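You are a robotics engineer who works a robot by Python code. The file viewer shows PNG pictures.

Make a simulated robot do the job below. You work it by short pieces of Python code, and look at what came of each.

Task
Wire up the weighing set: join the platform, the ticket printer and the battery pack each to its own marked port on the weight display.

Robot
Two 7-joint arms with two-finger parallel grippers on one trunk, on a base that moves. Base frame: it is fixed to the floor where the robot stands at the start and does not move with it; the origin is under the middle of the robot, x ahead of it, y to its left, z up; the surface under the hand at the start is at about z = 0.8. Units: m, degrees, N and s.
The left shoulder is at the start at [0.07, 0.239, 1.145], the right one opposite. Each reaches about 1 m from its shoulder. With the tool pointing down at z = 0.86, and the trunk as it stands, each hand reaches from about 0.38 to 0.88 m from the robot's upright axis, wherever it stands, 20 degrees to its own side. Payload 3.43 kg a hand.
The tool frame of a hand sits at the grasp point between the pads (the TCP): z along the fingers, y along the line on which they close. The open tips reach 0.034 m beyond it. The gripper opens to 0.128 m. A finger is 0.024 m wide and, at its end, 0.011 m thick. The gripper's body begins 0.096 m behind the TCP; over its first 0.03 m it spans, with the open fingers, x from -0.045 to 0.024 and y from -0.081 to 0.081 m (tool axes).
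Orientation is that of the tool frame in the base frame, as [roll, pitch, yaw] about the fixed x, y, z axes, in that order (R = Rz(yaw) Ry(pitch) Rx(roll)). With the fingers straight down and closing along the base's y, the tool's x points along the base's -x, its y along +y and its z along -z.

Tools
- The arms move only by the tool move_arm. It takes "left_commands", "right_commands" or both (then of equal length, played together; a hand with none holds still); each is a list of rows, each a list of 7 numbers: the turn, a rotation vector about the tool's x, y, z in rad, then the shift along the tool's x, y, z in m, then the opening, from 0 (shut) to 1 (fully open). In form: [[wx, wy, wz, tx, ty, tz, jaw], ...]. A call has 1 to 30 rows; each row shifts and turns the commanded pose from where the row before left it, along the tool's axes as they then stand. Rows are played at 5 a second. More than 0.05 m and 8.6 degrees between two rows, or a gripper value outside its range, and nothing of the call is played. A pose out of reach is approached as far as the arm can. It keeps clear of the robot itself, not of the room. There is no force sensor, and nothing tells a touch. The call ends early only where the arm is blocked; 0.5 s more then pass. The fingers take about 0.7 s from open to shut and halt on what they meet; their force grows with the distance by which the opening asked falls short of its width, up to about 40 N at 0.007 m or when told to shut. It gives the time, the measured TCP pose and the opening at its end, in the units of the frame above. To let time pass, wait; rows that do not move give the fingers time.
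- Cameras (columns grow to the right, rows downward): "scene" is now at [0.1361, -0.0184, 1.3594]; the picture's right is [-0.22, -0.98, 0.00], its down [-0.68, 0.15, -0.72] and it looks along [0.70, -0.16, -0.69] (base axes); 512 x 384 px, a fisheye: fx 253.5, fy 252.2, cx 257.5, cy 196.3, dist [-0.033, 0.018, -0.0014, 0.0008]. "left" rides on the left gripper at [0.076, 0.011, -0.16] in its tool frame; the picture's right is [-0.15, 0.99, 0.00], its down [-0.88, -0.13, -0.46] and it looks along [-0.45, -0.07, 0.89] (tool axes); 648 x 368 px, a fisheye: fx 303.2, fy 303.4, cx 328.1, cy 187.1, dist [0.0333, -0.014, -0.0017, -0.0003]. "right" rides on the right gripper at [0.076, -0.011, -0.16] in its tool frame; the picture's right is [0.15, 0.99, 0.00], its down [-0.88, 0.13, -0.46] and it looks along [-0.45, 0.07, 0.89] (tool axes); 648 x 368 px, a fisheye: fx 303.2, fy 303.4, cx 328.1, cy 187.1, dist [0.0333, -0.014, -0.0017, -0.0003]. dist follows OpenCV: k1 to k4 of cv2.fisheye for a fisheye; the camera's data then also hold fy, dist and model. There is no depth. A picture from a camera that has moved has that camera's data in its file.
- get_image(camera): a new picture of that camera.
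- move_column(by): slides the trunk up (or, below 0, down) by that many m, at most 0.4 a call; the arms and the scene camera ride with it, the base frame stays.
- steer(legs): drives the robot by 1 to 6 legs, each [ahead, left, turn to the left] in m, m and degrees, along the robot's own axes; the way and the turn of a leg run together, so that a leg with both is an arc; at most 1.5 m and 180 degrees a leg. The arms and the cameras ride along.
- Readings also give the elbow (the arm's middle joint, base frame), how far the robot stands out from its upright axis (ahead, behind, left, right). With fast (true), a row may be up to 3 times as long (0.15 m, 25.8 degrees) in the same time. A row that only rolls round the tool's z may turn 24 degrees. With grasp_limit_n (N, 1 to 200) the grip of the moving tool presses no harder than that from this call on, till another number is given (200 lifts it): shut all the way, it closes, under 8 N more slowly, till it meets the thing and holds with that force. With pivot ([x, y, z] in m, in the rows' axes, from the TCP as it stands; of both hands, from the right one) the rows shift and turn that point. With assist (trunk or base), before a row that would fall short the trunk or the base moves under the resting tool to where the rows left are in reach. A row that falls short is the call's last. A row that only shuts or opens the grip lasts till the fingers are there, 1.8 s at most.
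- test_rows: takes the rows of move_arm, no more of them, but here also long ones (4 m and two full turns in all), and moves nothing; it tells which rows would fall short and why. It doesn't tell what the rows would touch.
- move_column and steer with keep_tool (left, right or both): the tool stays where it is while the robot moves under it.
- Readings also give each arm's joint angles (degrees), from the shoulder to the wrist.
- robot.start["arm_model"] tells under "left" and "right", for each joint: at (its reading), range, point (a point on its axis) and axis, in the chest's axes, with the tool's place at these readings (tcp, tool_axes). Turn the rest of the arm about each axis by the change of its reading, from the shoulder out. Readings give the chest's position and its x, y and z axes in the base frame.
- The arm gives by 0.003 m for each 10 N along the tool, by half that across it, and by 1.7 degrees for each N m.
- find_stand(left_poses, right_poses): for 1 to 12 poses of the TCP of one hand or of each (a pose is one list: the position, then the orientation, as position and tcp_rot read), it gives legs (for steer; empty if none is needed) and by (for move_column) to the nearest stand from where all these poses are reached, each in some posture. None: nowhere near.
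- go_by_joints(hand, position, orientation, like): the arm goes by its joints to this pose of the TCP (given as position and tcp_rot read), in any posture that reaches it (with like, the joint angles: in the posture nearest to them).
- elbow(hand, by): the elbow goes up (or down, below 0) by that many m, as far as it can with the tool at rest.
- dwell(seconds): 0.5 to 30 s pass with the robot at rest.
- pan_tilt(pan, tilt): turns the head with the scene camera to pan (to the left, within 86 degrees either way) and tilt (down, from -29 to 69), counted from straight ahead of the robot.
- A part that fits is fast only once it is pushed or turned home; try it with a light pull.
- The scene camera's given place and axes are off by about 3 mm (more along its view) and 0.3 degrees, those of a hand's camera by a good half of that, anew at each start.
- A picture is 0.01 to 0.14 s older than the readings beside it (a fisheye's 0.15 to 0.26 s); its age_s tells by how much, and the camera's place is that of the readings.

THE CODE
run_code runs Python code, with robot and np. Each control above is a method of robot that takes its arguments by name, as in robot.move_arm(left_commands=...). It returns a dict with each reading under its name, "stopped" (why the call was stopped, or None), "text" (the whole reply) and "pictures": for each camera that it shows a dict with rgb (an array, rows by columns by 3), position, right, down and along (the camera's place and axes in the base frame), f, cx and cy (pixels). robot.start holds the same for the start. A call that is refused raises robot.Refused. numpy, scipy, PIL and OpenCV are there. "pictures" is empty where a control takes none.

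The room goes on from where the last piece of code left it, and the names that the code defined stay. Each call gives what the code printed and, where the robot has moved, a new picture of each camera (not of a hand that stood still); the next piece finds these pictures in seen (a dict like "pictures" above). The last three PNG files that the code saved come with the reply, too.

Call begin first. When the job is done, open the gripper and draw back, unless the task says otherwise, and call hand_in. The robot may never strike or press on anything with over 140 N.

Request:
begin()

```text
The code runs in /workdir/runs/start0.
clock: 0.0
left_position: [0.6367, 0.2502, 1.2191]
left_tcp_rot: [180.0, 0.0, -180.0]
left_opening: 0.1279
left_joint angles: [114.8, 34.1, -82.1, 76.9, 106.4, -115.2, 47.9]
left_elbow: [0.4062, 0.4515, 1.3045]
right_position: [0.4607, -0.2436, 1.1608]
right_tcp_rot: [-179.9, -0.1, -179.9]
right_opening: 0.1279
right_joint angles: [105.4, 46.6, -65.9, 117.0, -62.5, 115.1, -101.1]
right_elbow: [0.3718, -0.5281, 1.243]
trunk travel left (down, up): [-0.625, 0.315]
robot x, y, heading: [-0.0015, 0.0002, 0.2]
stands out: [0.695, 0.299, 0.531, 0.611]
chest position: [0.0049, 0.0008, 1.1448]
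chest axes: [[1.0, 0.0, -0.0041], [0.0, 1.0, 0.0002], [0.0041, -0.0002, 1.0]]
head pan, tilt: [-12.7, 43.6]
at 0 s; pictures: scene, right, left
```

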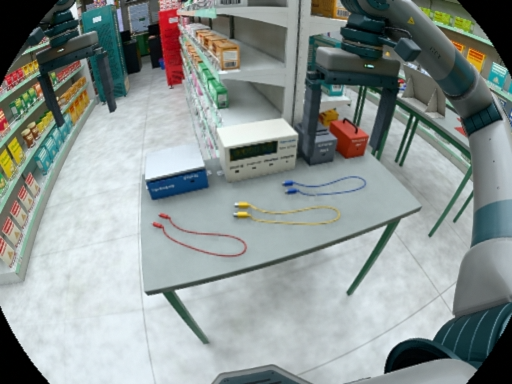

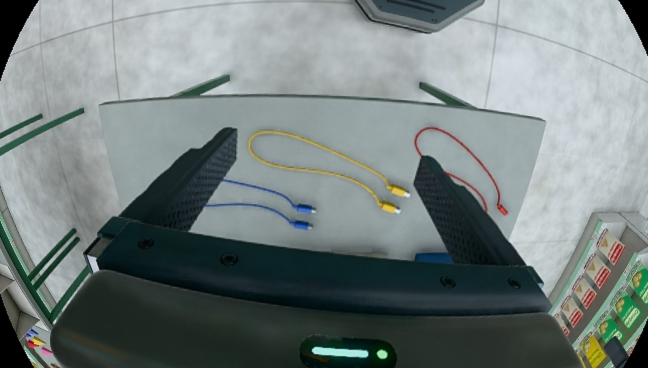

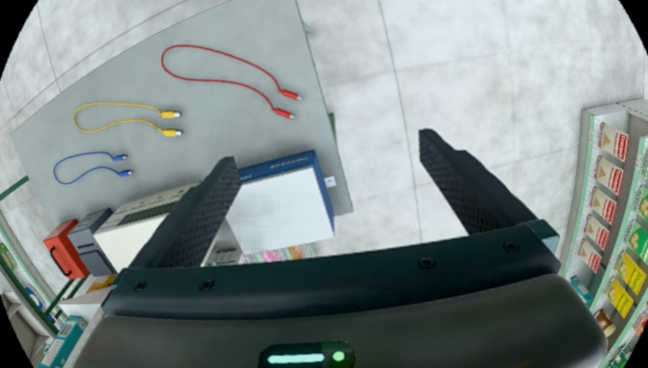

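```python
import cv2, json
from PIL import Image
s=robot.start
print(s.keys())
for k,v in s.items():
    if k not in('pictures','text'): print(k,v)
for c,p in s['pictures'].items():
    print(c,{k:v for k,v in p.items() if k!='rgb'})
im=s['pictures']['scene']['rgb']
Image.fromarray(im[90:310,120:440]).resize((1280,880),Image.LANCZOS).save('a.png')
```

```text
dict_keys(['stopped', 'text', 'clock', 'left_position', 'left_tcp_rot', 'left_opening', 'left_joint angles', 'left_elbow', 'right_position', 'right_tcp_rot', 'right_opening', 'right_joint angles', 'right_elbow', 'trunk travel left (down, up)', 'robot x, y, heading', 'stands out', 'chest position', 'chest axes', 'head pan, tilt', 'pictures', 'arm_model'])
stopped None
clock 0.0
left_position [0.6367, 0.2502, 1.2191]
left_tcp_rot [180.0, 0.0, -180.0]
left_opening 0.1279
left_joint angles [114.8, 34.1, -82.1, 76.9, 106.4, -115.2, 47.9]
left_elbow [0.4062, 0.4515, 1.3045]
right_position [0.4607, -0.2436, 1.1608]
right_tcp_rot [-179.9, -0.1, -179.9]
right_opening 0.1279
right_joint angles [105.4, 46.6, -65.9, 117.0, -62.5, 115.1, -101.1]
right_elbow [0.3718, -0.5281, 1.243]
trunk travel left (down, up) [-0.625, 0.315]
robot x, y, heading [-0.0015, 0.0002, 0.2]
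stands out [0.695, 0.299, 0.531, 0.611]
chest position [0.0049, 0.0008, 1.1448]
chest axes [[1.0, 0.0, -0.0041], [0.0, 1.0, 0.0002], [0.0041, -0.0002, 1.0]]
head pan, tilt [-12.7, 43.6]
arm_model {'left': {'at': [114.85, 34.1, -82.08, 76.88, 106.4, -115.23, 47.93], 'range': [[-66.0, 170.0], [-23.0, 147.0], [-147.0, 147.0], [2.0, 144.0], [-164.0, 164.0], [-115.0, 115.0], [-172.0, 172.0]], 'point': [[0.0653, 0.1635, 0.0006], [0.0653, 0.2397, 0.0006], [0.1616, 0.3117, 0.0457], [0.4011, 0.4531, 0.1627], [0.4866, 0.4047, 0.2176], [0.6246, 0.251, 0.3161], [0.625, 0.251, 0.2611]], 'axis': [[0.0, -1.0, 0.0002], [-0.424, 0.0002, 0.9057], [-0.75, -0.5607, -0.351], [0.4899, -0.1142, -0.8643], [-0.6031, 0.6715, -0.4306], [-0.7422, -0.6701, -0.0054], [-0.0072, 0.0, 1.0]], 'slides': [False, False, False, False, False, False, False], 'tcp': [0.6263, 0.251, 0.0801], 'tool_axes': [[-1.0, 0.0, -0.0072], [0.0, 1.0, 0.0], [0.0072, 0.0, -1.0]]}, 'right': {'at': [105.39, 46.64, -65.93, 116.98, -62.51, 115.1, -101.14], 'range': [[-66.0, 170.0], [-23.0, 147.0], [-147.0, 147.0], [2.0, 144.0], [-164.0, 164.0], [-115.0, 115.0], [-172.0, 172.0]], 'point': [[0.0653, -0.1631, 0.0007], [0.0653, -0.2392, 0.0007], [0.1502, -0.3326, 0.0245], [0.3658, -0.5302, 0.0986], [0.4114, -0.4463, 0.1583], [0.4508, -0.243, 0.2556], [0.4512, -0.243, 0.2006]], 'axis': [[0.0, -1.0, 0.0002], [0.2693, -0.0002, -0.9631], [0.6612, -0.727, 0.185], [-0.5314, -0.2798, 0.7996], [0.1719, 0.8886, 0.4253], [-0.9811, 0.1932, -0.0071], [0.0072, -0.0003, -1.0]], 'slides': [False, False, False, False, False, False, False], 'tcp': [0.4525, -0.243, 0.0196], 'tool_axes': [[-1.0, 0.0001, -0.0072], [0.0001, 1.0, -0.0003], [0.0072, -0.0003, -1.0]]}}
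scene {'position': array([ 0.1361, -0.0184,  1.3594]), 'right': array([-2.202e-01, -9.755e-01,  7.000e-04]), 'down': array([-0.6755,  0.1519, -0.7215]), 'along': array([ 0.7037, -0.1593, -0.6924]), 'f': 253.5, 'cx': 257.5, 'cy': 196.3, 'fy': 252.2, 'dist': array([-0.033 ,  0.018 , -0.0014,  0.0008]), 'model': 'fisheye', 'age_s': 0.223}
right {'position': array([ 0.3859, -0.2548,  1.3196]), 'right': array([-1.454e-01,  9.893e-01,  9.000e-04]), 'down': array([0.8815, 0.1291, 0.4541]), 'along': array([ 0.4492,  0.0668, -0.8909]), 'f': 303.2, 'cx': 328.1, 'cy': 187.1, 'fy': 303.4, 'dist': array([ 0.0333, -0.014 , -0.0017, -0.0003]), 'model': 'fisheye', 'age_s': 0.183}
left {'position': array([0.5606, 0.2614, 1.3796]), 'right': array([0.1455, 0.9893, 0.0016]), 'down': array([ 0.8812, -0.1303,  0.4543]), 'along': array([ 0.4498, -0.0647, -0.8908]), 'f': 303.2, 'cx': 328.1, 'cy': 187.1, 'fy': 303.4, 'dist': array([ 0.0333, -0.014 , -0.0017, -0.0003]), 'model': 'fisheye', 'age_s': 0.251}
at 0 s; pictures: a.png
```

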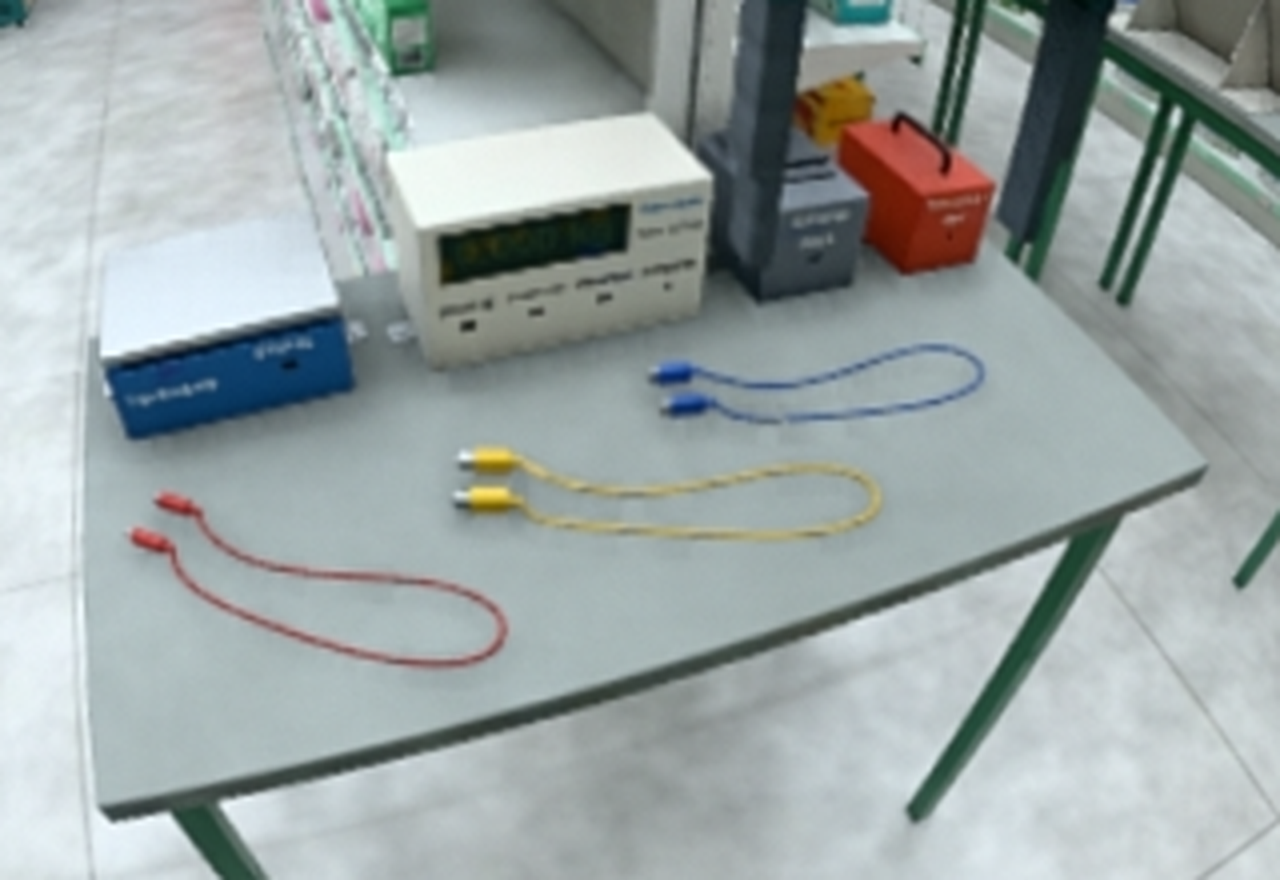

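```python
from scipy.spatial.transform import Rotation as Rot
np.set_printoptions(precision=4,suppress=True,linewidth=160)
def ray(p,u,v):
    x=(u-p['cx'])/p['f']; y=(v-p['cy'])/p['fy']
    td=np.hypot(x,y); k=p['dist']; t=td
    for _ in range(20):
        t2=t*t
        f=t*(1+k[0]*t2+k[1]*t2**2+k[2]*t2**3+k[3]*t2**4)-td
        df=1+3*k[0]*t2+5*k[1]*t2**2+7*k[2]*t2**3+9*k[3]*t2**4
        t-=f/df
    sc=np.sin(t)/td if td>1e-9 else 1
    d=x*sc*np.array(p['right'])+y*sc*np.array(p['down'])+np.cos(t)*np.array(p['along'])
    return np.array(p['position']),d/np.linalg.norm(d)
def camR(p):
    M=np.array([p['right'],p['down'],p['along']]).T
    U,S,Vt=np.linalg.svd(M); return U@Vt
def proj(p,X):
    X=np.asarray(X,float)
    c=(X-np.array(p['position']))@camR(p)
    r=np.hypot(c[...,0],c[...,1]); t=np.arctan2(r,c[...,2]); k=p['dist']; t2=t*t
    td=t*(1+k[0]*t2+k[1]*t2**2+k[2]*t2**3+k[3]*t2**4)
    sc=td/np.maximum(r,1e-12)
    return np.stack([p['f']*c[...,0]*sc+p['cx'],p['fy']*c[...,1]*sc+p['cy']],-1)
def onz(p,u,v,z):
    o,d=ray(p,u,v); return o+d*(z-o[2])/d[2]
def onplane(p,u,v,P,n):
    o,d=ray(p,u,v); return o+d*np.dot(np.array(P)-o,n)/np.dot(d,n)
def tri(obs):
    A=np.zeros((3,3));b=np.zeros(3);rs=[]
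    for p,u,v in obs:
        o,d=ray(p,u,v); M=np.eye(3)-np.outer(d,d); A+=M;b+=M@o; rs.append((o,d))
    X=np.linalg.solve(A,b)
    return X,[round(float(np.linalg.norm(np.cross(X-o,d))),4) for o,d in rs]
def crop(p,x0,y0,x1,y1,sc,name,grid=True):
    im=p['rgb'] if isinstance(p,dict) else p
    x0,y0,x1,y1=[int(round(a)) for a in (x0,y0,x1,y1)]
    x0=max(x0,0);y0=max(y0,0);x1=min(x1,im.shape[1]);y1=min(y1,im.shape[0])
    o=cv2.resize(np.ascontiguousarray(im[y0:y1,x0:x1]),None,fx=sc,fy=sc,interpolation=cv2.INTER_CUBIC)
    if grid:
        st=10 if sc>=5 else 20
        for x in range((x0//st+1)*st,x1,st):
            X=int((x-x0+.5)*sc); cv2.line(o,(X,0),(X,8),(255,0,255),1); cv2.putText(o,str(x),(X-12,20),0,.4,(255,0,255),1)
        for y in range((y0//st+1)*st,y1,st):
            Y=int((y-y0+.5)*sc); cv2.line(o,(0,Y),(8,Y),(255,0,255),1); cv2.putText(o,str(y),(10,Y+4),0,.4,(255,0,255),1)
    if name: Image.fromarray(o).save(name)
    return o
P0=s['pictures']
for nm,a,b,c in [('red1',(163,216),(502,209),(284,113)),('yel1',(241,204),(390,208),(171,133)),('yel2',(241,214),(399,191),(170,115)),('blue1',(288,183),(302,225),(125,173)),('blue2',(291,191),(304,209),(120,158))]:
    print(nm,tri([(P0['scene'],*a),(P0['right'],*b),(P0['left'],*c)]))
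for nm,a in dict(tFL=(146,291),tFR=(421,206),dispL=(228,181),dispR=(295,168),platL=(152,199),platR=(208,187),prL=(310,165),prR=(333,161),batL=(346,158),batR=(364,155)).items():
    print(nm,onz(P0['scene'],*a,0.8))
```

```text
red1 (array([0.6599, 0.1602, 0.8173]), [0.0091, 0.0219, 0.0166])
yel1 (array([ 0.672 , -0.0885,  0.8103]), [0.0001, 0.001, 0.001])
yel2 (array([ 0.6339, -0.0802,  0.8076]), [0.0012, 0.0018, 0.0014])
blue1 (array([ 0.7401, -0.2582,  0.8054]), [0.002, 0.0019, 0.0012])
blue2 (array([ 0.7019, -0.2574,  0.8034]), [0.001, 0.001, 0.0007])
tFL [0.429  0.2026 0.8   ]
tFR [ 0.5257 -0.7112  0.8   ]
dispL [ 0.801  -0.0653  0.8   ]
dispR [ 0.8212 -0.3142  0.8   ]
platL [0.7697 0.202  0.8   ]
platR [0.7855 0.0054 0.8   ]
prL [ 0.8277 -0.3769  0.8   ]
prR [ 0.8355 -0.4797  0.8   ]
batL [ 0.8454 -0.5458  0.8   ]
batR [ 0.8531 -0.6422  0.8   ]
at 0 s; pictures: none, as the robot has not moved
```

```python
ST={'last':s}
def upd(r):
    d=dict(ST['last']); d.update({k:v for k,v in r.items()}); ST['last']=d; return r
def pose(h,r=None):
    r=r or ST['last']
    return np.array(r[h+'_position'],float),Rot.from_euler('xyz',r[h+'_tcp_rot'],degrees=True).as_matrix()
RD=np.diag([-1.,1,-1])
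def Rz(a): return Rot.from_euler('z',a,degrees=True).as_matrix()
def Ry(a): return Rot.from_euler('y',a,degrees=True).as_matrix()
def Rx(a): return Rot.from_euler('x',a,degrees=True).as_matrix()
def RT(yaw,tilt,roll=0): return Rz(yaw)@Rx(roll)@Ry(-tilt)@RD
def eul(R): return list(Rot.from_matrix(R).as_euler('xyz',degrees=True))
JAW={'left':1.0,'right':1.0}
def mkrows(p0,R0,p1,R1,jaw,step=0.03,astep=6.0,nmin=1):
    p1=np.array(p1,float)
    w=Rot.from_matrix(R0.T@R1).as_rotvec()
    n=max(nmin,int(np.ceil(np.linalg.norm(p1-p0)/step)),int(np.ceil(np.degrees(np.linalg.norm(w))/astep)))
    rows=[];R=R0.copy()
    for i in range(n):
        t=R.T@((p1-p0)/n); rows.append([*map(float,w/n),*map(float,t),float(jaw)]); R=R@Rot.from_rotvec(w/n).as_matrix()
    return rows
def path_rows(h,wps,jaw=None,**k):
    p,R=pose(h); rows=[]
    for q,Q in wps:
        Q=R if Q is None else Q
        q=p if q is None else np.array(q,float)
        rows+=mkrows(p,R,q,Q,JAW[h] if jaw is None else jaw,**k); p,R=q,Q
    return rows
def play(h,rows,**kw):
    for i in range(0,len(rows),30):
        r=upd(robot.move_arm(**{h+'_commands':rows[i:i+30]},**kw))
        if r['stopped']: print('STOPPED',r['stopped']); break
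    return r
def go(h,p=None,R=None,jaw=None,step=0.03,astep=6.0,quiet=False,**kw):
    if jaw is not None: JAW[h]=jaw
    p0,R0=pose(h); p=p0 if p is None else np.array(p,float); R=R0 if R is None else R
    r=play(h,path_rows(h,[(p,R)],step=step,astep=astep),**kw)
    q,Q=pose(h)
    if not quiet: print(h,'at',q,'err mm',np.round((q-p)*1000,1),'rot err',np.round(np.degrees(Rot.from_matrix(Q@R.T).as_rotvec()),2),'open',r[h+'_opening'],'J',r[h+'_joint angles'])
    return r
def test(h,wps):
    rows=path_rows(h,wps,step=1,astep=90)
    r=robot.test_rows(**{h+'_commands':rows}); print(r['text']); return r
def pic(c):
    r=robot.get_image(camera=c); 
    return r['pictures'][c]
test('right',[((0.66,-0.2,1.0),RT(5,30)),((0.72,-0.2,0.9),RT(5,35))])
test('left',[((0.64,0.1,1.0),RT(5,30)),((0.70,0.07,0.9),RT(5,35))])
r=robot.get_image(camera='scene');print(r.keys()); print(r['text'])
```

```text
every row is in reach
every row is in reach
dict_keys(['stopped', 'text', 'taken', 'pictures'])
taken
at 0 s; pictures: scene
```

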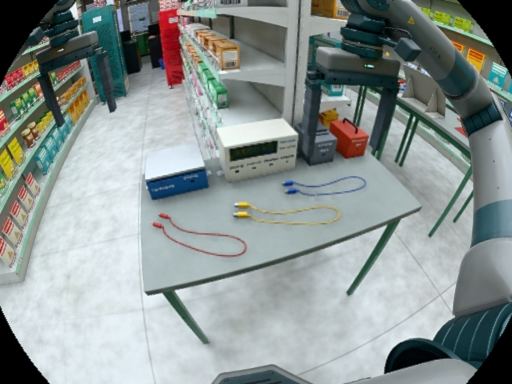

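```python
go('right',(0.62,-0.22,1.03),RT(5,30))
go('right',(0.72,-0.2,0.92),RT(5,35))
```

```text
right at [ 0.6192 -0.2193  1.0291] err mm [-0.8  0.7 -0.9] rot err [0.17 0.01 0.  ] open 0.1279 J [96.2, 48.8, -82.6, 121.7, -108.1, 86.5, -112.3]
right at [ 0.72   -0.2005  0.9201] err mm [ 0.  -0.5  0.1] rot err [-0.09  0.09  0.14] open 0.1279 J [84.9, 42.2, -87.4, 107.0, -125.2, 73.6, -115.7]
at 4 s; pictures: scene, right
```

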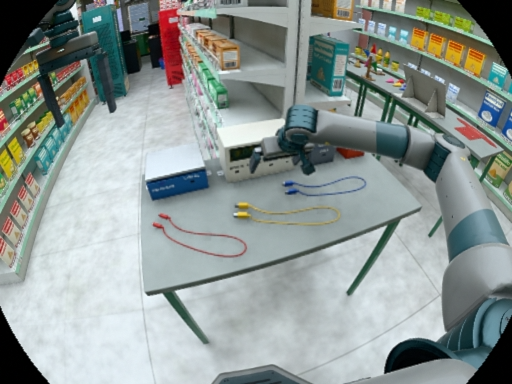

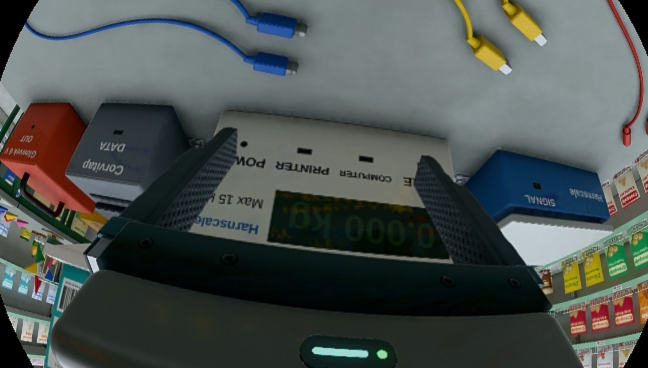

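```python
V={}
V['r1']=seen['right']
def gam(im,g=0.6): return (255*(im/255.)**g).astype(np.uint8)
def crop(p,x0,y0,x1,y1,sc,name=None,grid=True,flip=False,g=None,marks=None):
    im=p['rgb'] if isinstance(p,dict) else p
    if g: im=gam(im,g)
    x0,y0,x1,y1=[int(round(a)) for a in (x0,y0,x1,y1)]
    x0=max(x0,0);y0=max(y0,0);x1=min(x1,im.shape[1]);y1=min(y1,im.shape[0])
    o=cv2.resize(np.ascontiguousarray(im[y0:y1,x0:x1]),None,fx=sc,fy=sc,interpolation=cv2.INTER_CUBIC)
    if marks is not None:
        for m in marks:
            m=np.asarray(m,float)
            if m.ndim==1:
                cv2.drawMarker(o,(int(round((m[0]-x0+.5)*sc-.5)),int(round((m[1]-y0+.5)*sc-.5))),(0,255,0),cv2.MARKER_CROSS,9,1)
            else:
                cv2.polylines(o,[np.round(((m-[x0,y0]+.5)*sc-.5)*16).astype(np.int32)],False,(0,255,0),1,cv2.LINE_AA,4)
    if flip: o=np.ascontiguousarray(o[::-1,::-1])
    H,W=o.shape[:2]
    if grid:
        st=5 if sc>=10 else 10 if sc>=5 else 20
        for x in range((x0//st+1)*st,x1,st):
            X=int((x-x0+.5)*sc); X=W-1-X if flip else X
            cv2.line(o,(X,0),(X,8),(255,0,255),1); cv2.putText(o,str(x),(X-12,20),0,.4,(255,0,255),1)
        for y in range((y0//st+1)*st,y1,st):
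            Y=int((y-y0+.5)*sc); Y=H-1-Y if flip else Y
            cv2.line(o,(0,Y),(8,Y),(255,0,255),1); cv2.putText(o,str(y),(10,Y+4),0,.4,(255,0,255),1)
    if name: Image.fromarray(o).save(name)
    return o
crop(V['r1'],0,0,648,290,2.4,'a.png',flip=True,g=0.65)
go('right',(0.745,-0.19,0.872),RT(5,35))
V['r2']=pic('right')
crop(V['r2'],180,60,480,270,4.5,'b.png',flip=True,g=0.65)
```

```text
right at [ 0.747  -0.1917  0.8744] err mm [ 2.  -1.7  2.4] rot err [-0.17  0.09  0.09] open 0.1279 J [81.2, 38.9, -88.7, 100.7, -128.7, 69.3, -116.5]
at 5 s; pictures: scene, right, a.png, b.png
```

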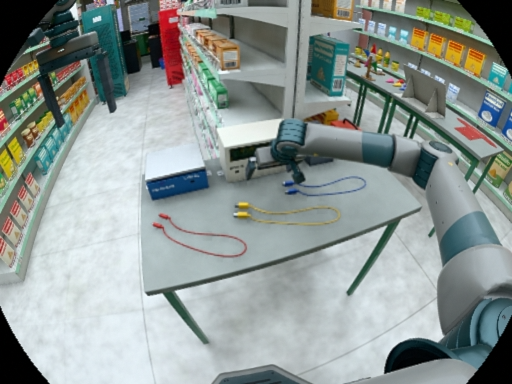

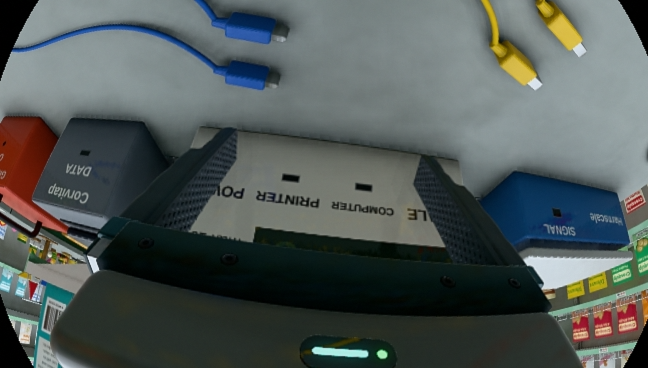

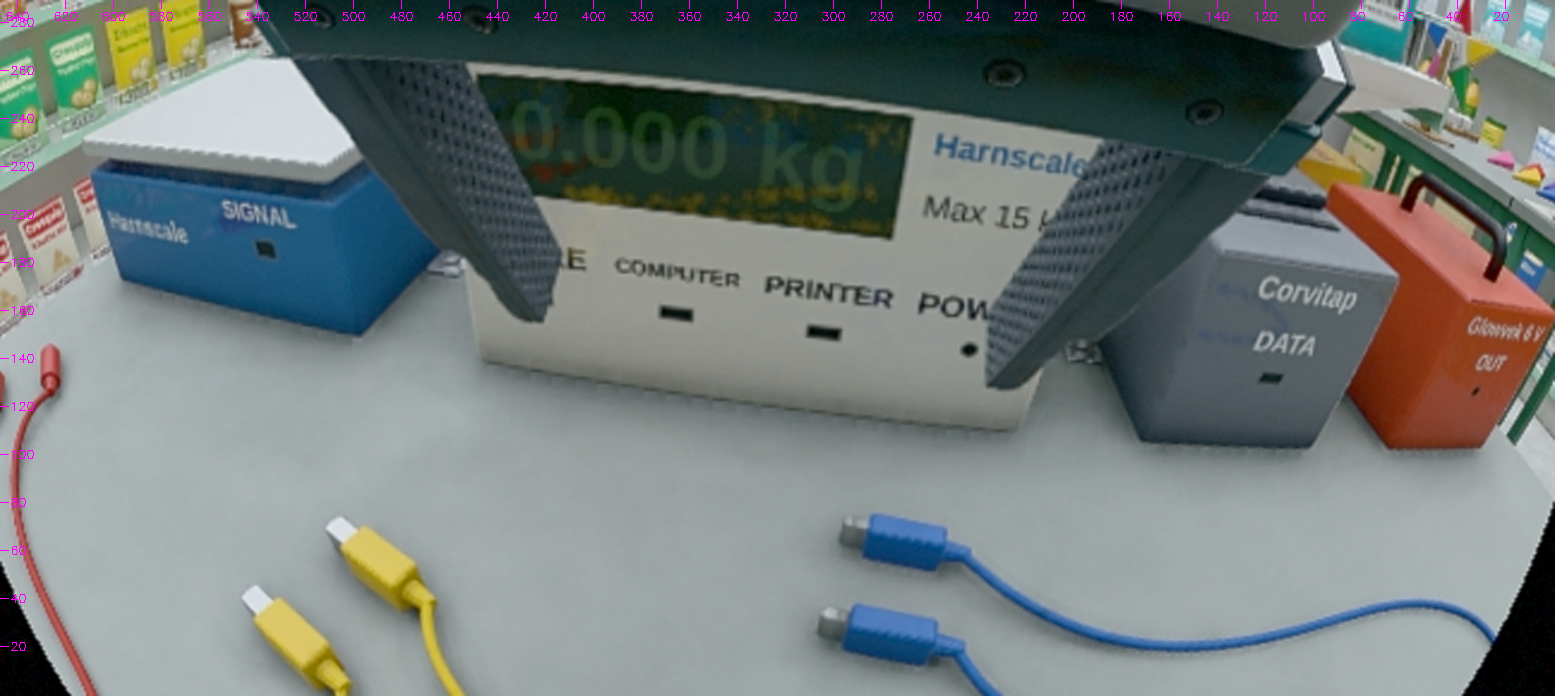

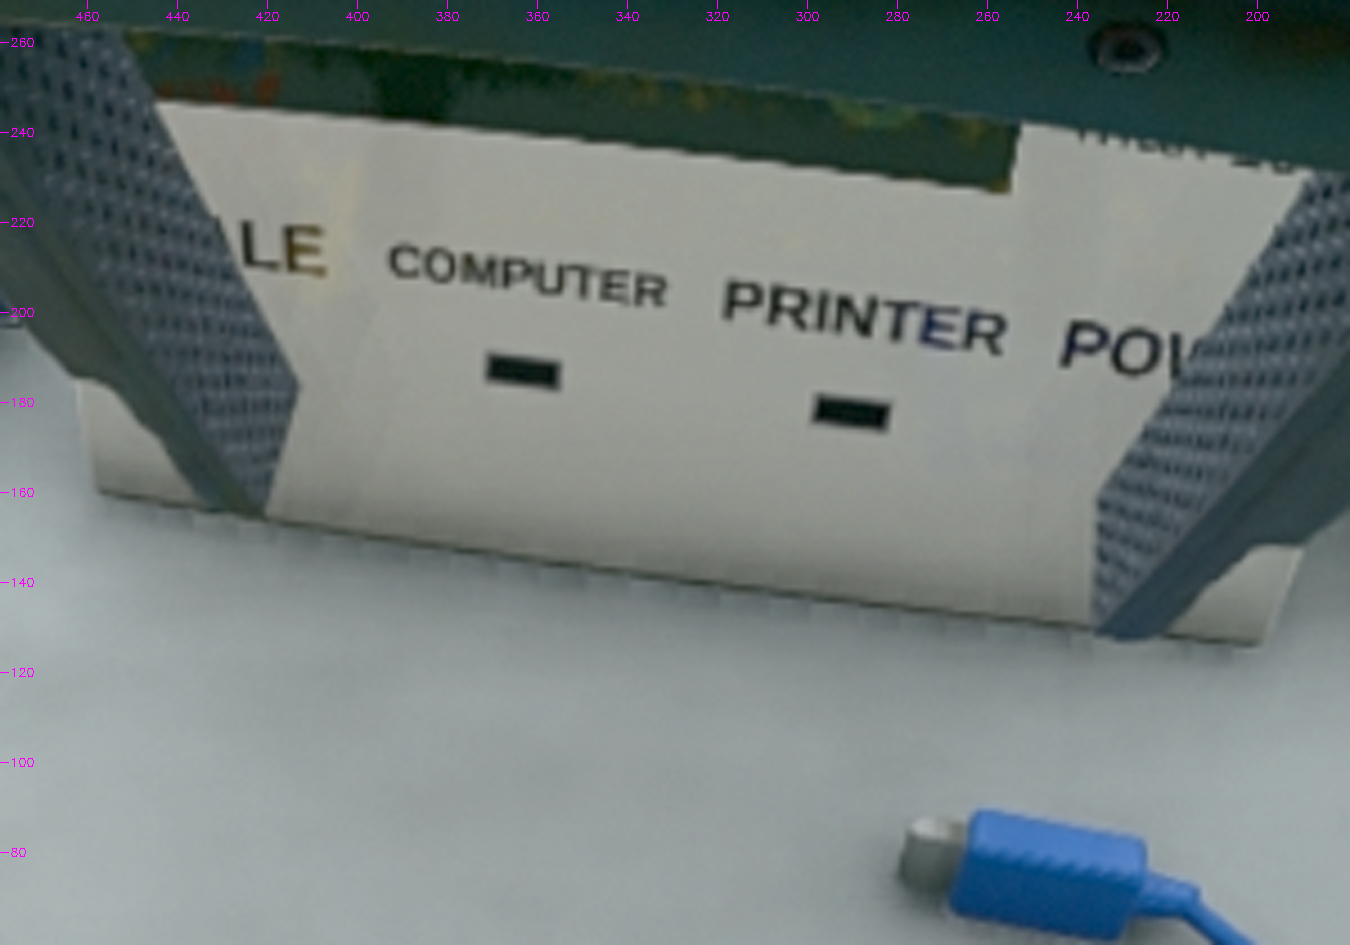

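```python
print(tri([(V['r1'],366,159),(V['r2'],363.5,187)]),tri([(V['r1'],304,151),(V['r2'],290.5,178)]))
r=upd(robot.dwell(seconds=0.5)); print(pose('right')[0],r['right_tcp_rot'])
go('right',(0.74,-0.125,0.885),RT(5,55))
V['r3']=pic('right')
go('right',(0.755,-0.26,0.885),RT(5,55))
V['r4']=pic('right')
crop(V['r3'],240,100,440,230,7,'a.png',flip=True,g=0.65)
crop(V['r4'],240,100,440,230,7,'b.png',flip=True,g=0.65)
```

```text
(array([ 0.8004, -0.1534,  0.8458]), [0.0002, 0.0002]) (array([ 0.8082, -0.2123,  0.845 ]), [0.0002, 0.0002])
[ 0.747  -0.1916  0.8742] [-179.7, 35.1, -174.9]
right at [ 0.739  -0.1228  0.884 ] err mm [-1.   2.2 -1. ] rot err [ 0.21  0.22 -0.27] open 0.1279 J [74.9, 34.9, -89.3, 109.9, -158.6, 72.2, -98.5]
right at [ 0.7541 -0.2623  0.8831] err mm [-0.9 -2.3 -1.9] rot err [ 0.25 -0.28 -0.07] open 0.1279 J [76.2, 50.3, -90.4, 108.8, -155.3, 56.5, -105.0]
at 8 s; pictures: scene, right, a.png, b.png
```

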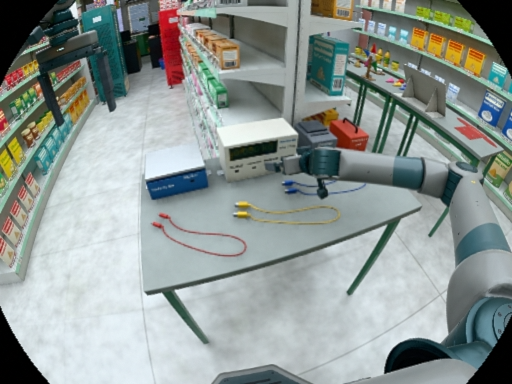

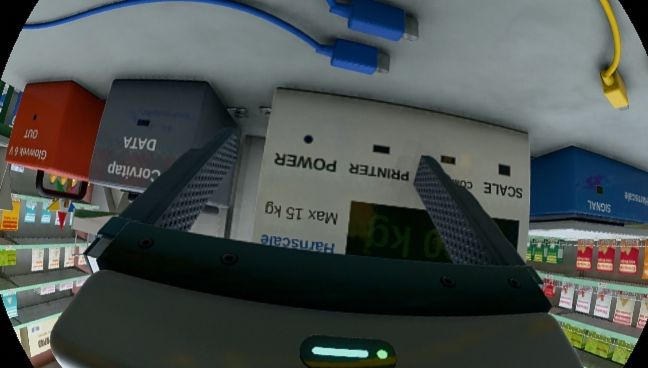

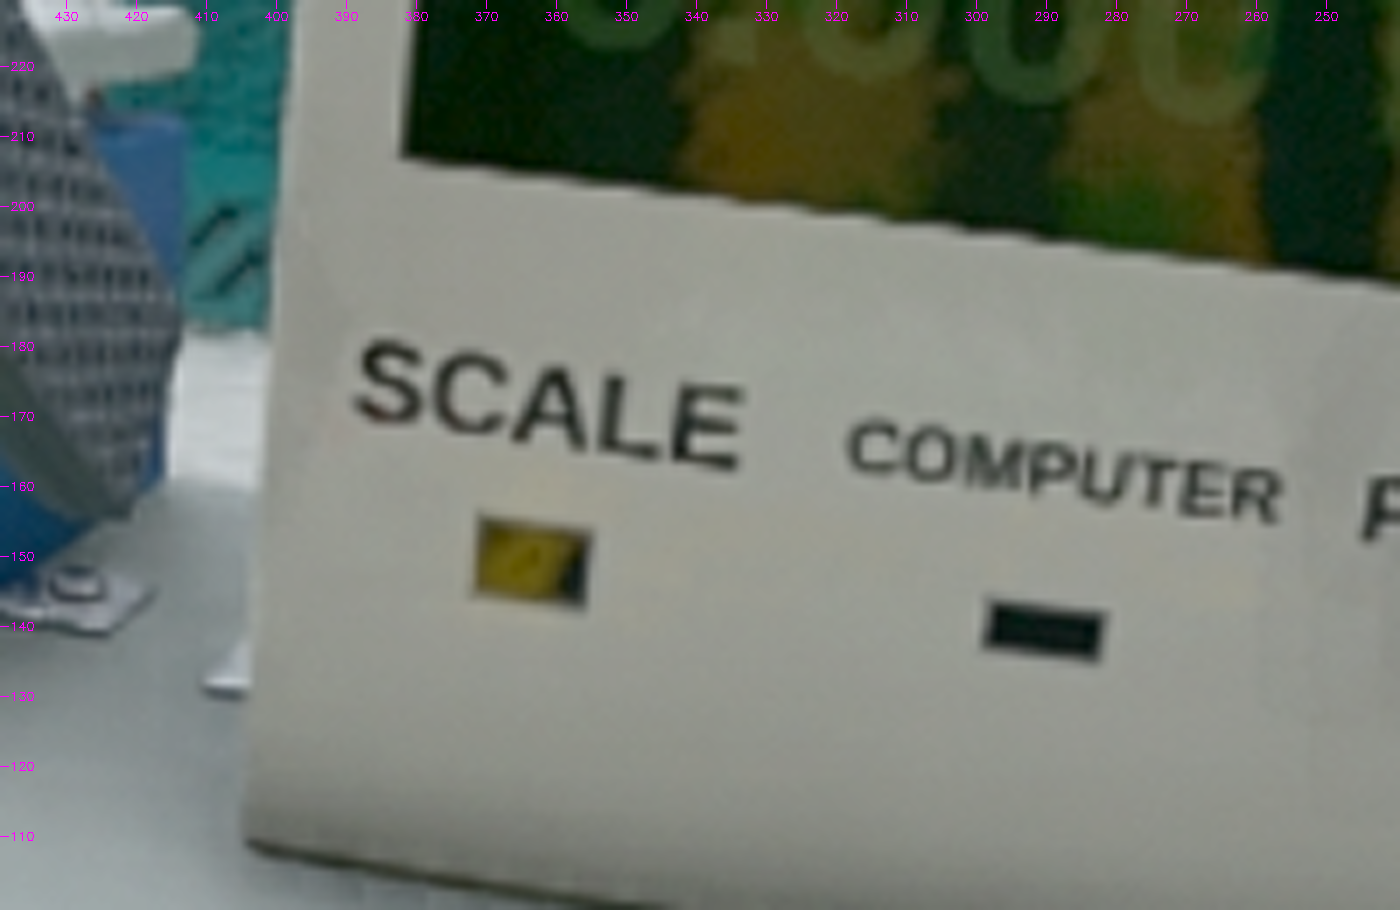

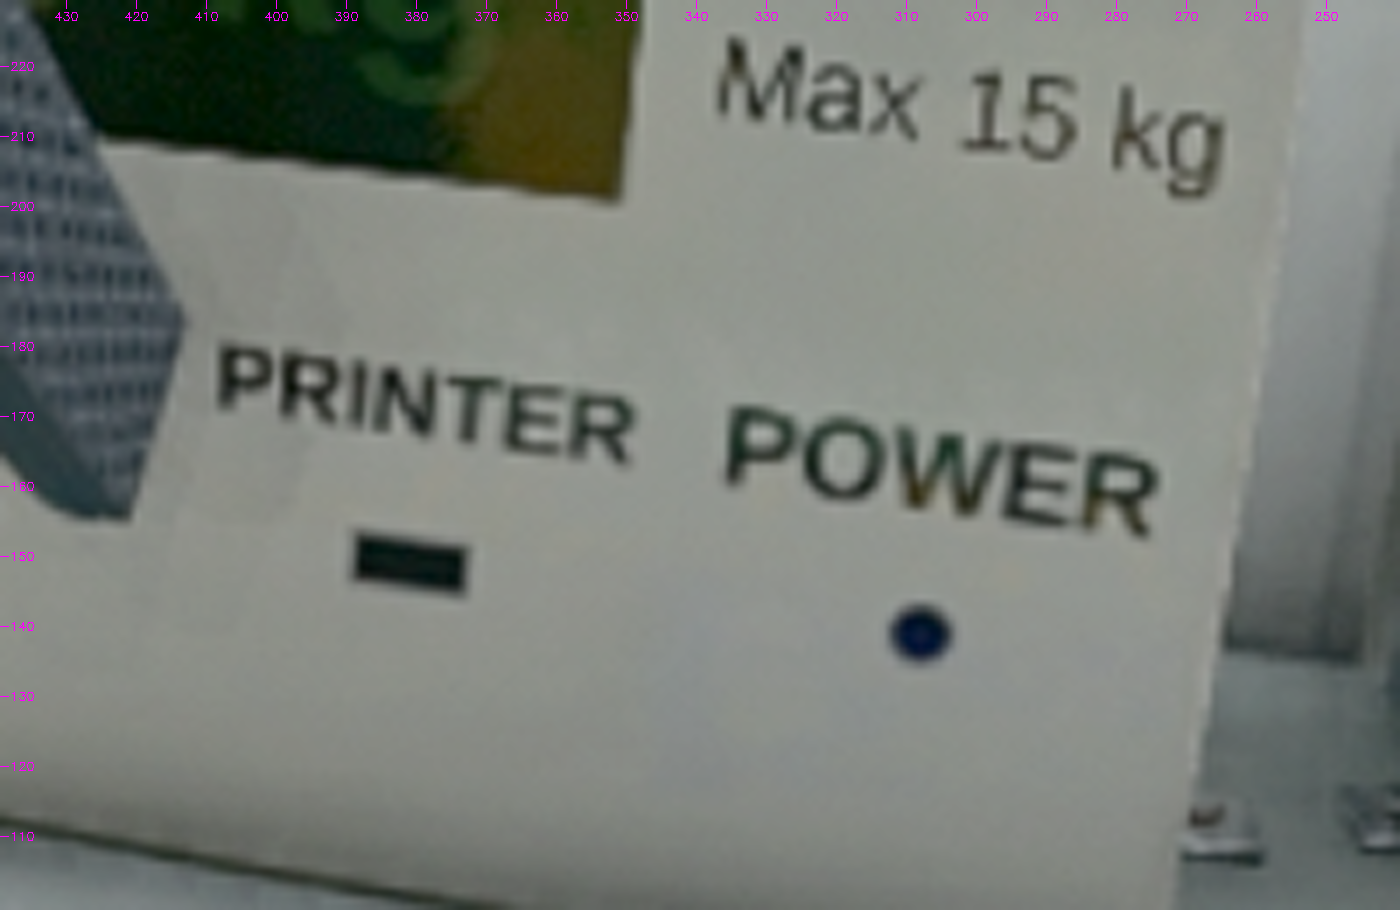

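```python
go('right',(0.76,-0.40,0.885),RT(5,55))
V['r5']=pic('right')
go('right',(0.775,-0.56,0.885),RT(5,55))
V['r6']=pic('right')
crop(V['r5'],150,60,450,230,5,'a.png',flip=True,g=0.6)
crop(V['r6'],230,60,530,230,5,'b.png',flip=True,g=0.6)
```

```text
right at [ 0.7627 -0.398   0.8875] err mm [2.7 2.  2.5] rot err [-0.29 -0.03  0.29] open 0.1279 J [78.4, 62.0, -92.8, 101.5, -146.4, 39.5, -117.5]
right at [ 0.7756 -0.5604  0.8853] err mm [ 0.6 -0.4  0.3] rot err [-0.07  0.09  0.12] open 0.1279 J [87.2, 67.9, -105.0, 82.4, -113.1, 19.2, -151.6]
at 13 s; pictures: scene, right, a.png, b.png
```

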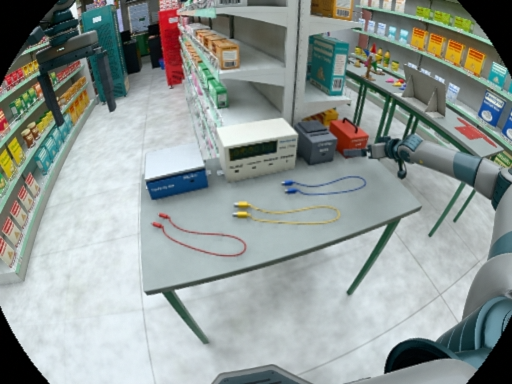

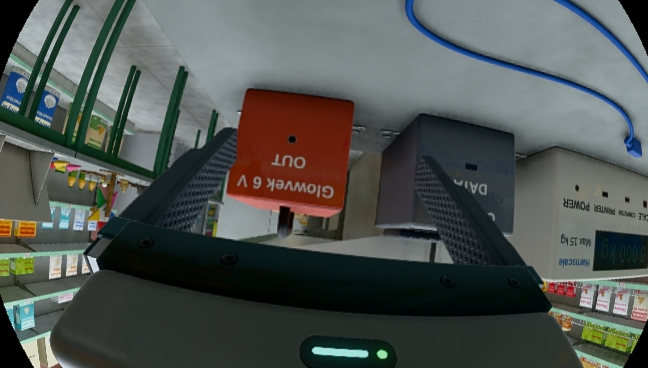

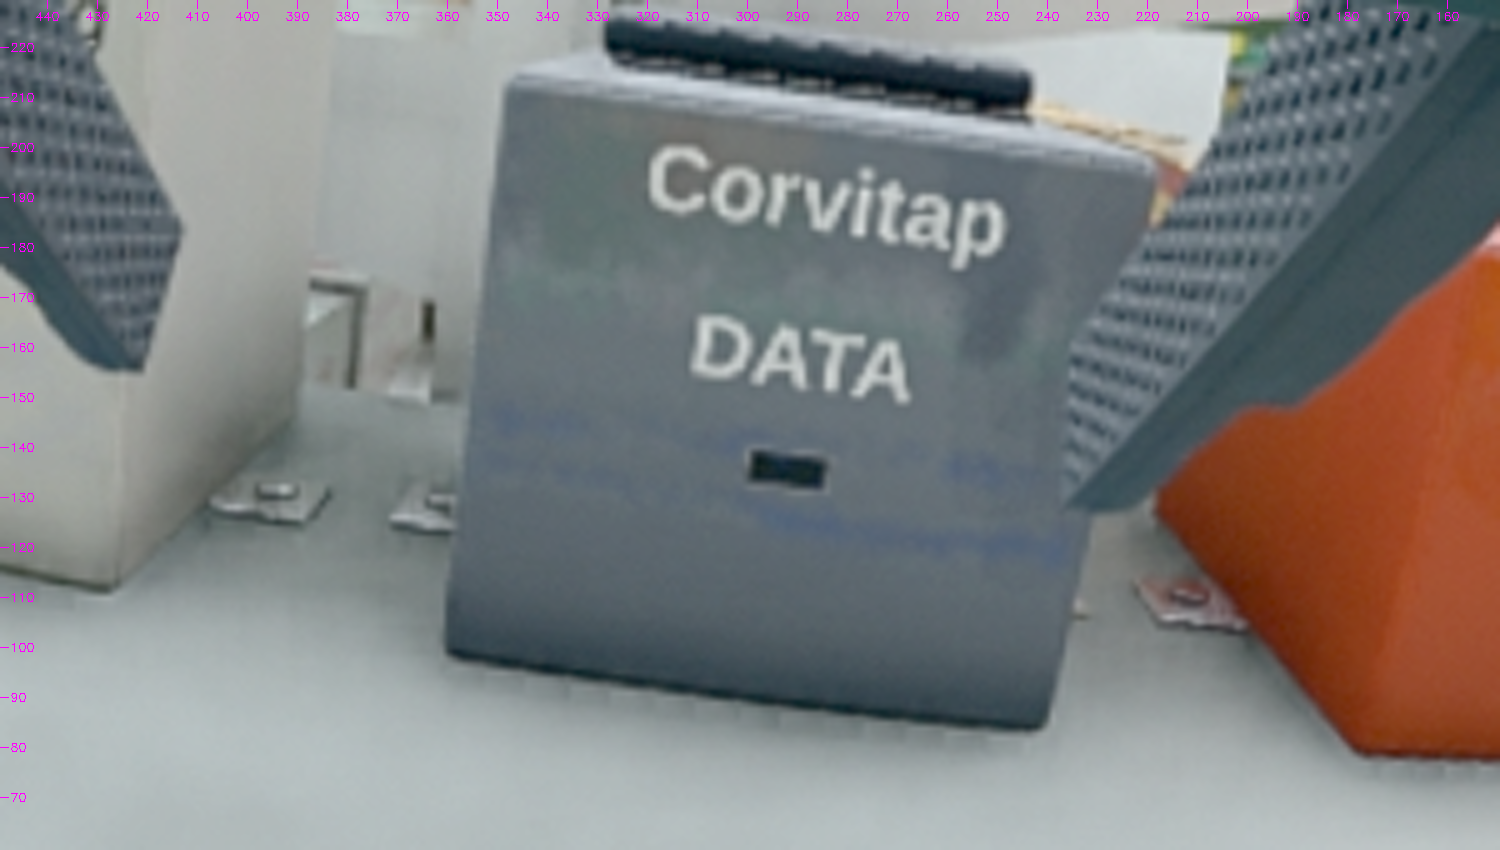

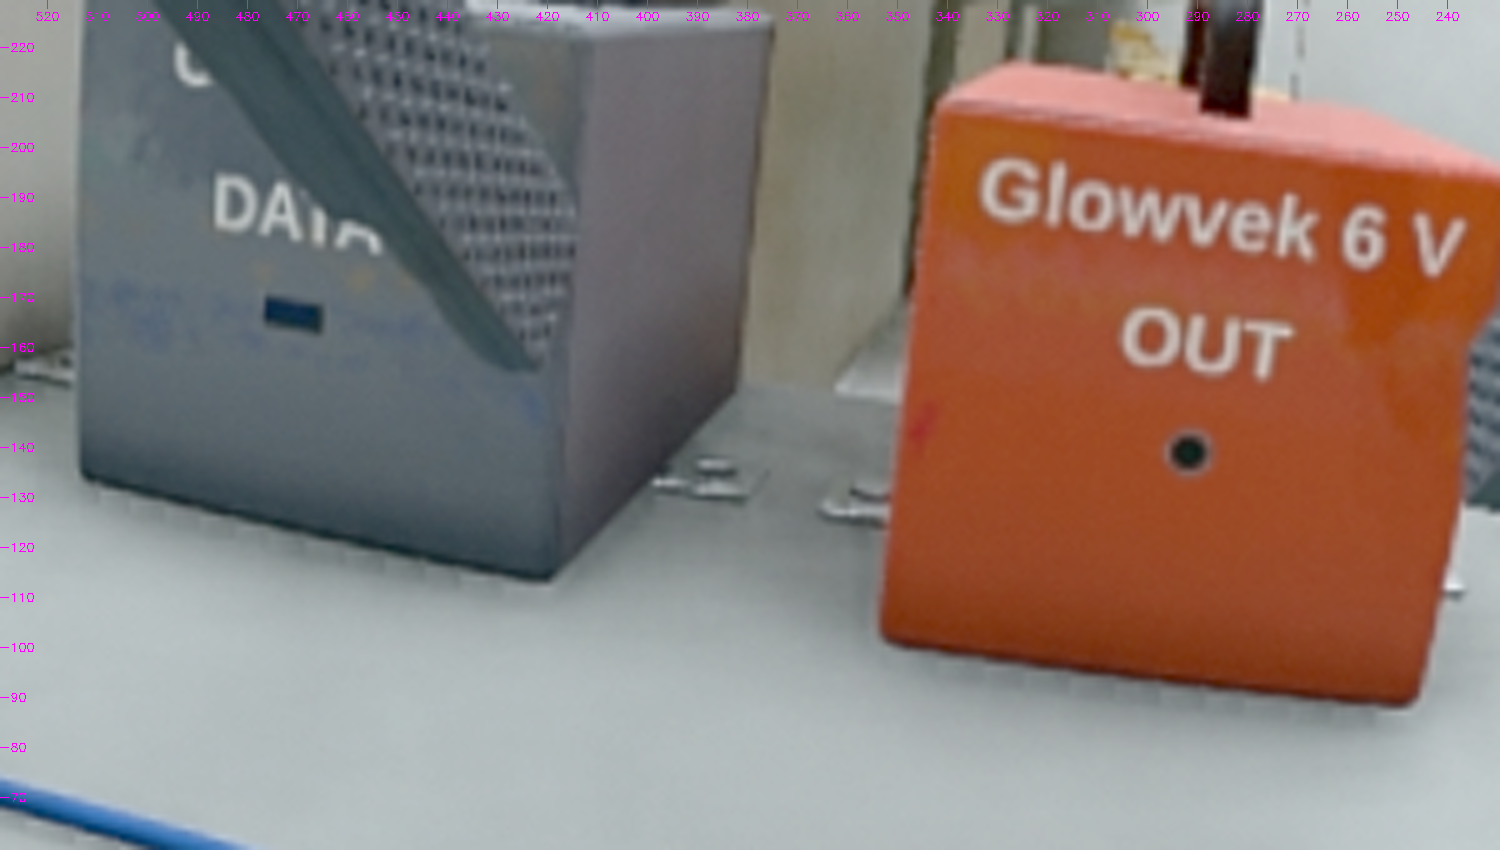

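```python
def blob(p,u,v,r=12,frac=0.5):
    im=p['rgb'].astype(float); u0,v0=int(round(u)),int(round(v))
    w=im[v0-r:v0+r+1,u0-r:u0+r+1]
    bg=np.median(np.concatenate([w[0],w[-1],w[:,0],w[:,-1]]),0)
    ch=np.argmax(bg) if bg.max()>1.5*bg.min() else 2
    g=w[...,ch]; b=bg[ch]
    lo=np.percentile(g[r-4:r+5,r-4:r+5],10)
    a=np.clip((b-g)/(b-lo),0,1)
    m=(a>frac).astype(np.uint8); n,lab,st,cen=cv2.connectedComponentsWithStats(m)
    if n<2: return None
    i=1+np.argmin(np.hypot(*(cen[1:]-r).T)+100*(st[1:,4]<4))
    mm=cv2.dilate((lab==i).astype(np.uint8),np.ones((3,3)))
    a=np.clip((a-0.15)/0.7,0,1)*mm
    yy,xx=np.mgrid[-r:r+1,-r:r+1]
    return u0+(a*xx).sum()/a.sum(),v0+(a*yy).sum()/a.sum()
obs={'SCALE':[('r3',363.5,149),('r4',504,169)],
'COMP':[('r1',366,159),('r2',363.5,187),('r3',290,139.5),('r4',448,160)],
'PRINTER':[('r1',304,151),('r2',290.5,178),('r4',381,149),('r6',604,194)],
'POWER':[('r1',244,144),('r4',308,139),('r6',577,188)],
'DATA':[('r1',118,132),('r2',85,153),('r4',144,123),('r5',292,135.5),('r6',471,166.5)],
'OUT':[('r1',33,126),('r4',35,118),('r6',292,139)],
'SIGNAL':[('r1',537,186),('r2',556,212),('r4',599,189)]}
PORT={}
for k,o in obs.items():
    oo=[]
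    for n,u,v in o:
        b=blob(V[n],u,v); oo.append((V[n],*b))
    X,e=tri(oo); PORT[k]=X; print(k,X,e,[np.round(a[1:],1) for a in oo])
def shift_img(a,b,box):
    x0,y0,x1,y1=box
    A=cv2.cvtColor(a['rgb'],cv2.COLOR_RGB2GRAY)[y0:y1,x0:x1].astype(np.float32);B=cv2.cvtColor(b['rgb'],cv2.COLOR_RGB2GRAY)[y0:y1,x0:x1].astype(np.float32)
    W=np.eye(2,3,dtype=np.float32)
    cc,W=cv2.findTransformECC(A,B,W,cv2.MOTION_TRANSLATION,(3,100,1e-6),None,3)
    return W[:,2]
a=pic('right')
for t in [(0,0,0),(0,0,0),(0,.0005,0),(0,.0005,0),(0,.0005,0),(0,-.0005,0),(0,-.0005,0),(0,-.0005,0),(.0005,0,0),(.0005,0,0),(-.0005,0,0),(-.0005,0,0)]:
    r=play('right',[[0,0,0,*t,1.0]]); b=pic('right')
    print(t,r['right_position'],r['right_tcp_rot'],b['position'],shift_img(a,b,(245,95,345,205)),r['clock'])
```

```text
SCALE [ 0.8073 -0.0861  0.8422] [0.0015, 0.0015] [array([363.6, 149.1]), array([503.9, 169.7])]
COMP [ 0.8085 -0.1505  0.8422] [0.0021, 0.0013, 0.0037, 0.0007] [array([365.6, 158.8]), array([363.2, 186.9]), array([290.3, 139.3]), array([447.6, 159.5])]
PRINTER [ 0.8096 -0.2127  0.8439] [0.0005, 0.0004, 0.0011, 0.0004] [array([304.1, 150.8]), array([290.3, 177.6]), array([380.9, 148.9]), array([604.5, 194. ])]
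POWER [ 0.8155 -0.2724  0.844 ] [0.0007, 0.0008, 0.0003] [array([243.5, 143.7]), array([307.9, 138.9]), array([576.6, 187.7])]
DATA [ 0.8314 -0.4206  0.8436] [0.0005, 0.0006, 0.0005, 0.0002, 0.0002] [array([117.8, 131.9]), array([ 84.7, 152.5]), array([143.4, 122.3]), array([292.1, 135.4]), array([470.7, 166.4])]
OUT [ 0.8473 -0.5829  0.844 ] [0.0009, 0.0005, 0.0004] [array([ 32.5, 126.4]), array([ 34.5, 116.8]), array([291.6, 138.9])]
SIGNAL [0.7815 0.055  0.8441] [0.0008, 0.0006, 0.0005] [array([536.6, 185.6]), array([556.4, 212.4]), array([599.2, 189.6])]
(0, 0, 0) [0.7757, -0.56, 0.8852] [-179.9, 55.0, -174.8] [ 0.6027 -0.5855  0.9153] [-0.8389 -0.0235] 13.0
(0, 0, 0) [0.7757, -0.56, 0.885] [-179.9, 54.9, -174.9] [ 0.6027 -0.5855  0.9151] [-1.1436  0.2028] 13.5
(0, 0.0005, 0) [0.7744, -0.5589, 0.8862] [-179.9, 54.9, -174.9] [ 0.6029 -0.5866  0.9153] [-1.4756  0.4249] 14.3
(0, 0.0005, 0) [0.7743, -0.5588, 0.886] [-179.9, 54.9, -174.9] [ 0.6028 -0.5865  0.9152] [-1.7554  1.2638] 14.5
(0, 0.0005, 0) [0.7741, -0.5587, 0.8848] [-179.9, 54.9, -174.9] [ 0.6022 -0.5843  0.915 ] [-2.0916  1.2785] 15.0
(0, -0.0005, 0) [0.7741, -0.5587, 0.8846] [-179.9, 54.9, -174.9] [ 0.6022 -0.5844  0.9149] [-3.0931  0.5139] 15.2
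(0, -0.0005, 0) [0.7754, -0.5587, 0.885] [-179.9, 55.0, -174.9] [ 0.6019 -0.5859  0.914 ] [-2.3821  0.9325] 15.8
(0, -0.0005, 0) [0.7757, -0.5604, 0.8858] [-179.9, 55.0, -174.9] [ 0.6038 -0.5856  0.9157] [-1.5948  0.1803] 17.0
(0.0005, 0, 0) [0.776, -0.5604, 0.8853] [-179.9, 55.0, -174.9] [ 0.6035 -0.5864  0.9148] [-0.7121  0.1923] 17.5
(0.0005, 0, 0) [0.7752, -0.5599, 0.8855] [-179.9, 54.8, -174.8] [ 0.6045 -0.5865  0.9145] [-0.8389  0.8521] 17.9
(-0.0005, 0, 0) [0.7751, -0.5599, 0.8855] [-179.9, 55.0, -174.8] [ 0.6044 -0.5865  0.9145] [-1.3267  1.6096] 18.2
(-0.0005, 0, 0) [0.7751, -0.5599, 0.8854] [-179.9, 55.0, -174.8] [ 0.6044 -0.5865  0.9144] [-1.3206  1.7507] 18.5
at 19 s; pictures: scene
```

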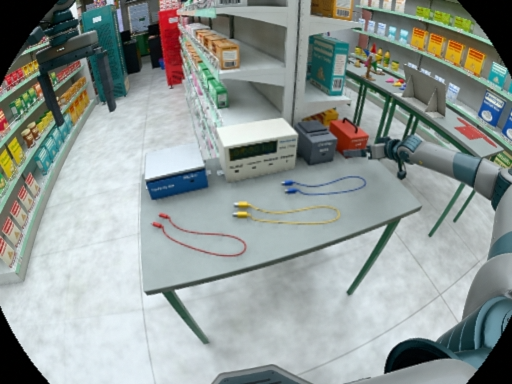

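```python
def settle(t=0.6): return upd(robot.dwell(seconds=t))
settle(1.0); a=pic('right')
for t in [None,None,(0,0,0),(0,.0005,0),(0,.0005,0),(0,.0005,0),(0,-.0005,0),(0,-.0005,0),(0,-.0005,0),(.0005,0,0),(.0005,0,0),(-.0005,0,0),(-.0005,0,0),(0,0,0)]:
    if t is not None: r=play('right',[[0,0,0,*t,1.0]])
    r=settle(0.8); b=pic('right')
    print(t,r['right_position'],r['right_tcp_rot'],b['position'],shift_img(a,b,(245,95,345,205)),r['clock'],r['chest position'],r['robot x, y, heading'])
```

```text
None [0.7751, -0.5599, 0.8854] [-179.9, 55.0, -174.8] [ 0.6044 -0.5865  0.9145] [-0.0701 -0.0159] 20.3 [0.0054, -0.0017, 1.1445] [-0.0015, 0.0002, 0.2]
None [0.7751, -0.5599, 0.8854] [-179.9, 55.0, -174.8] [ 0.6044 -0.5865  0.9145] [-0.0535  0.0221] 21.1 [0.0054, -0.0017, 1.1445] [-0.0015, 0.0002, 0.2]
(0, 0, 0) [0.7751, -0.5599, 0.8854] [-179.9, 55.0, -174.8] [ 0.6044 -0.5865  0.9145] [-0.034  -0.0008] 22.2 [0.0054, -0.0017, 1.1445] [-0.0015, 0.0002, 0.2]
(0, 0.0005, 0) [0.7751, -0.5599, 0.8854] [-179.9, 55.0, -174.8] [ 0.6044 -0.5865  0.9145] [-0.0384  0.0007] 23.3 [0.0054, -0.0017, 1.1445] [-0.0015, 0.0002, 0.2]
(0, 0.0005, 0) [0.773, -0.5612, 0.8841] [-179.9, 55.0, -174.8] [ 0.6028 -0.5869  0.9147] [-0.2501 -0.3447] 24.5 [0.0054, -0.0017, 1.1445] [-0.0015, 0.0002, 0.2]
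(0, 0.0005, 0) [0.773, -0.5612, 0.8841] [-179.9, 55.0, -174.8] [ 0.6028 -0.5868  0.9147] [-0.3016 -0.3562] 25.6 [0.0054, -0.0017, 1.1445] [-0.0015, 0.0002, 0.2]
(0, -0.0005, 0) [0.773, -0.5612, 0.8841] [-179.9, 55.0, -174.8] [ 0.6028 -0.5869  0.9147] [-0.2831 -0.3493] 26.7 [0.0054, -0.0017, 1.1445] [-0.0015, 0.0002, 0.2]
(0, -0.0005, 0) [0.773, -0.5612, 0.8841] [-179.9, 55.0, -174.8] [ 0.6028 -0.5869  0.9147] [-0.2563 -0.3612] 27.8 [0.0054, -0.0017, 1.1445] [-0.0015, 0.0002, 0.2]
(0, -0.0005, 0) [0.7748, -0.5615, 0.8855] [-179.9, 55.0, -174.8] [ 0.6018 -0.5873  0.9144] [ 1.0177 -0.6771] 29.1 [0.0054, -0.0017, 1.1445] [-0.0015, 0.0002, 0.2]
(0.0005, 0, 0) [0.7742, -0.5613, 0.8848] [-179.9, 55.0, -174.8] [ 0.6026 -0.5877  0.9136] [0.599  0.2249] 30.2 [0.0054, -0.0017, 1.1445] [-0.0015, 0.0002, 0.2]
(0.0005, 0, 0) [0.7742, -0.5612, 0.8848] [-179.9, 55.0, -174.8] [ 0.6026 -0.5876  0.9137] [0.5796 0.1441] 31.3 [0.0054, -0.0017, 1.1445] [-0.0015, 0.0002, 0.2]
(-0.0005, 0, 0) [0.7742, -0.5612, 0.8848] [-179.9, 55.0, -174.8] [ 0.6026 -0.5876  0.9137] [0.5728 0.1367] 32.4 [0.0054, -0.0017, 1.1445] [-0.0015, 0.0002, 0.2]
(-0.0005, 0, 0) [0.7747, -0.5612, 0.8852] [-179.9, 55.0, -174.8] [ 0.6031 -0.5876  0.914 ] [ 0.6483 -0.3928] 33.5 [0.0054, -0.0017, 1.1445] [-0.0015, 0.0002, 0.2]
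(0, 0, 0) [0.7746, -0.5612, 0.8851] [-179.9, 55.0, -174.8] [ 0.603  -0.5876  0.914 ] [ 0.6663 -0.3195] 34.6 [0.0054, -0.0017, 1.1445] [-0.0015, 0.0002, 0.2]
at 35 s; pictures: scene
```

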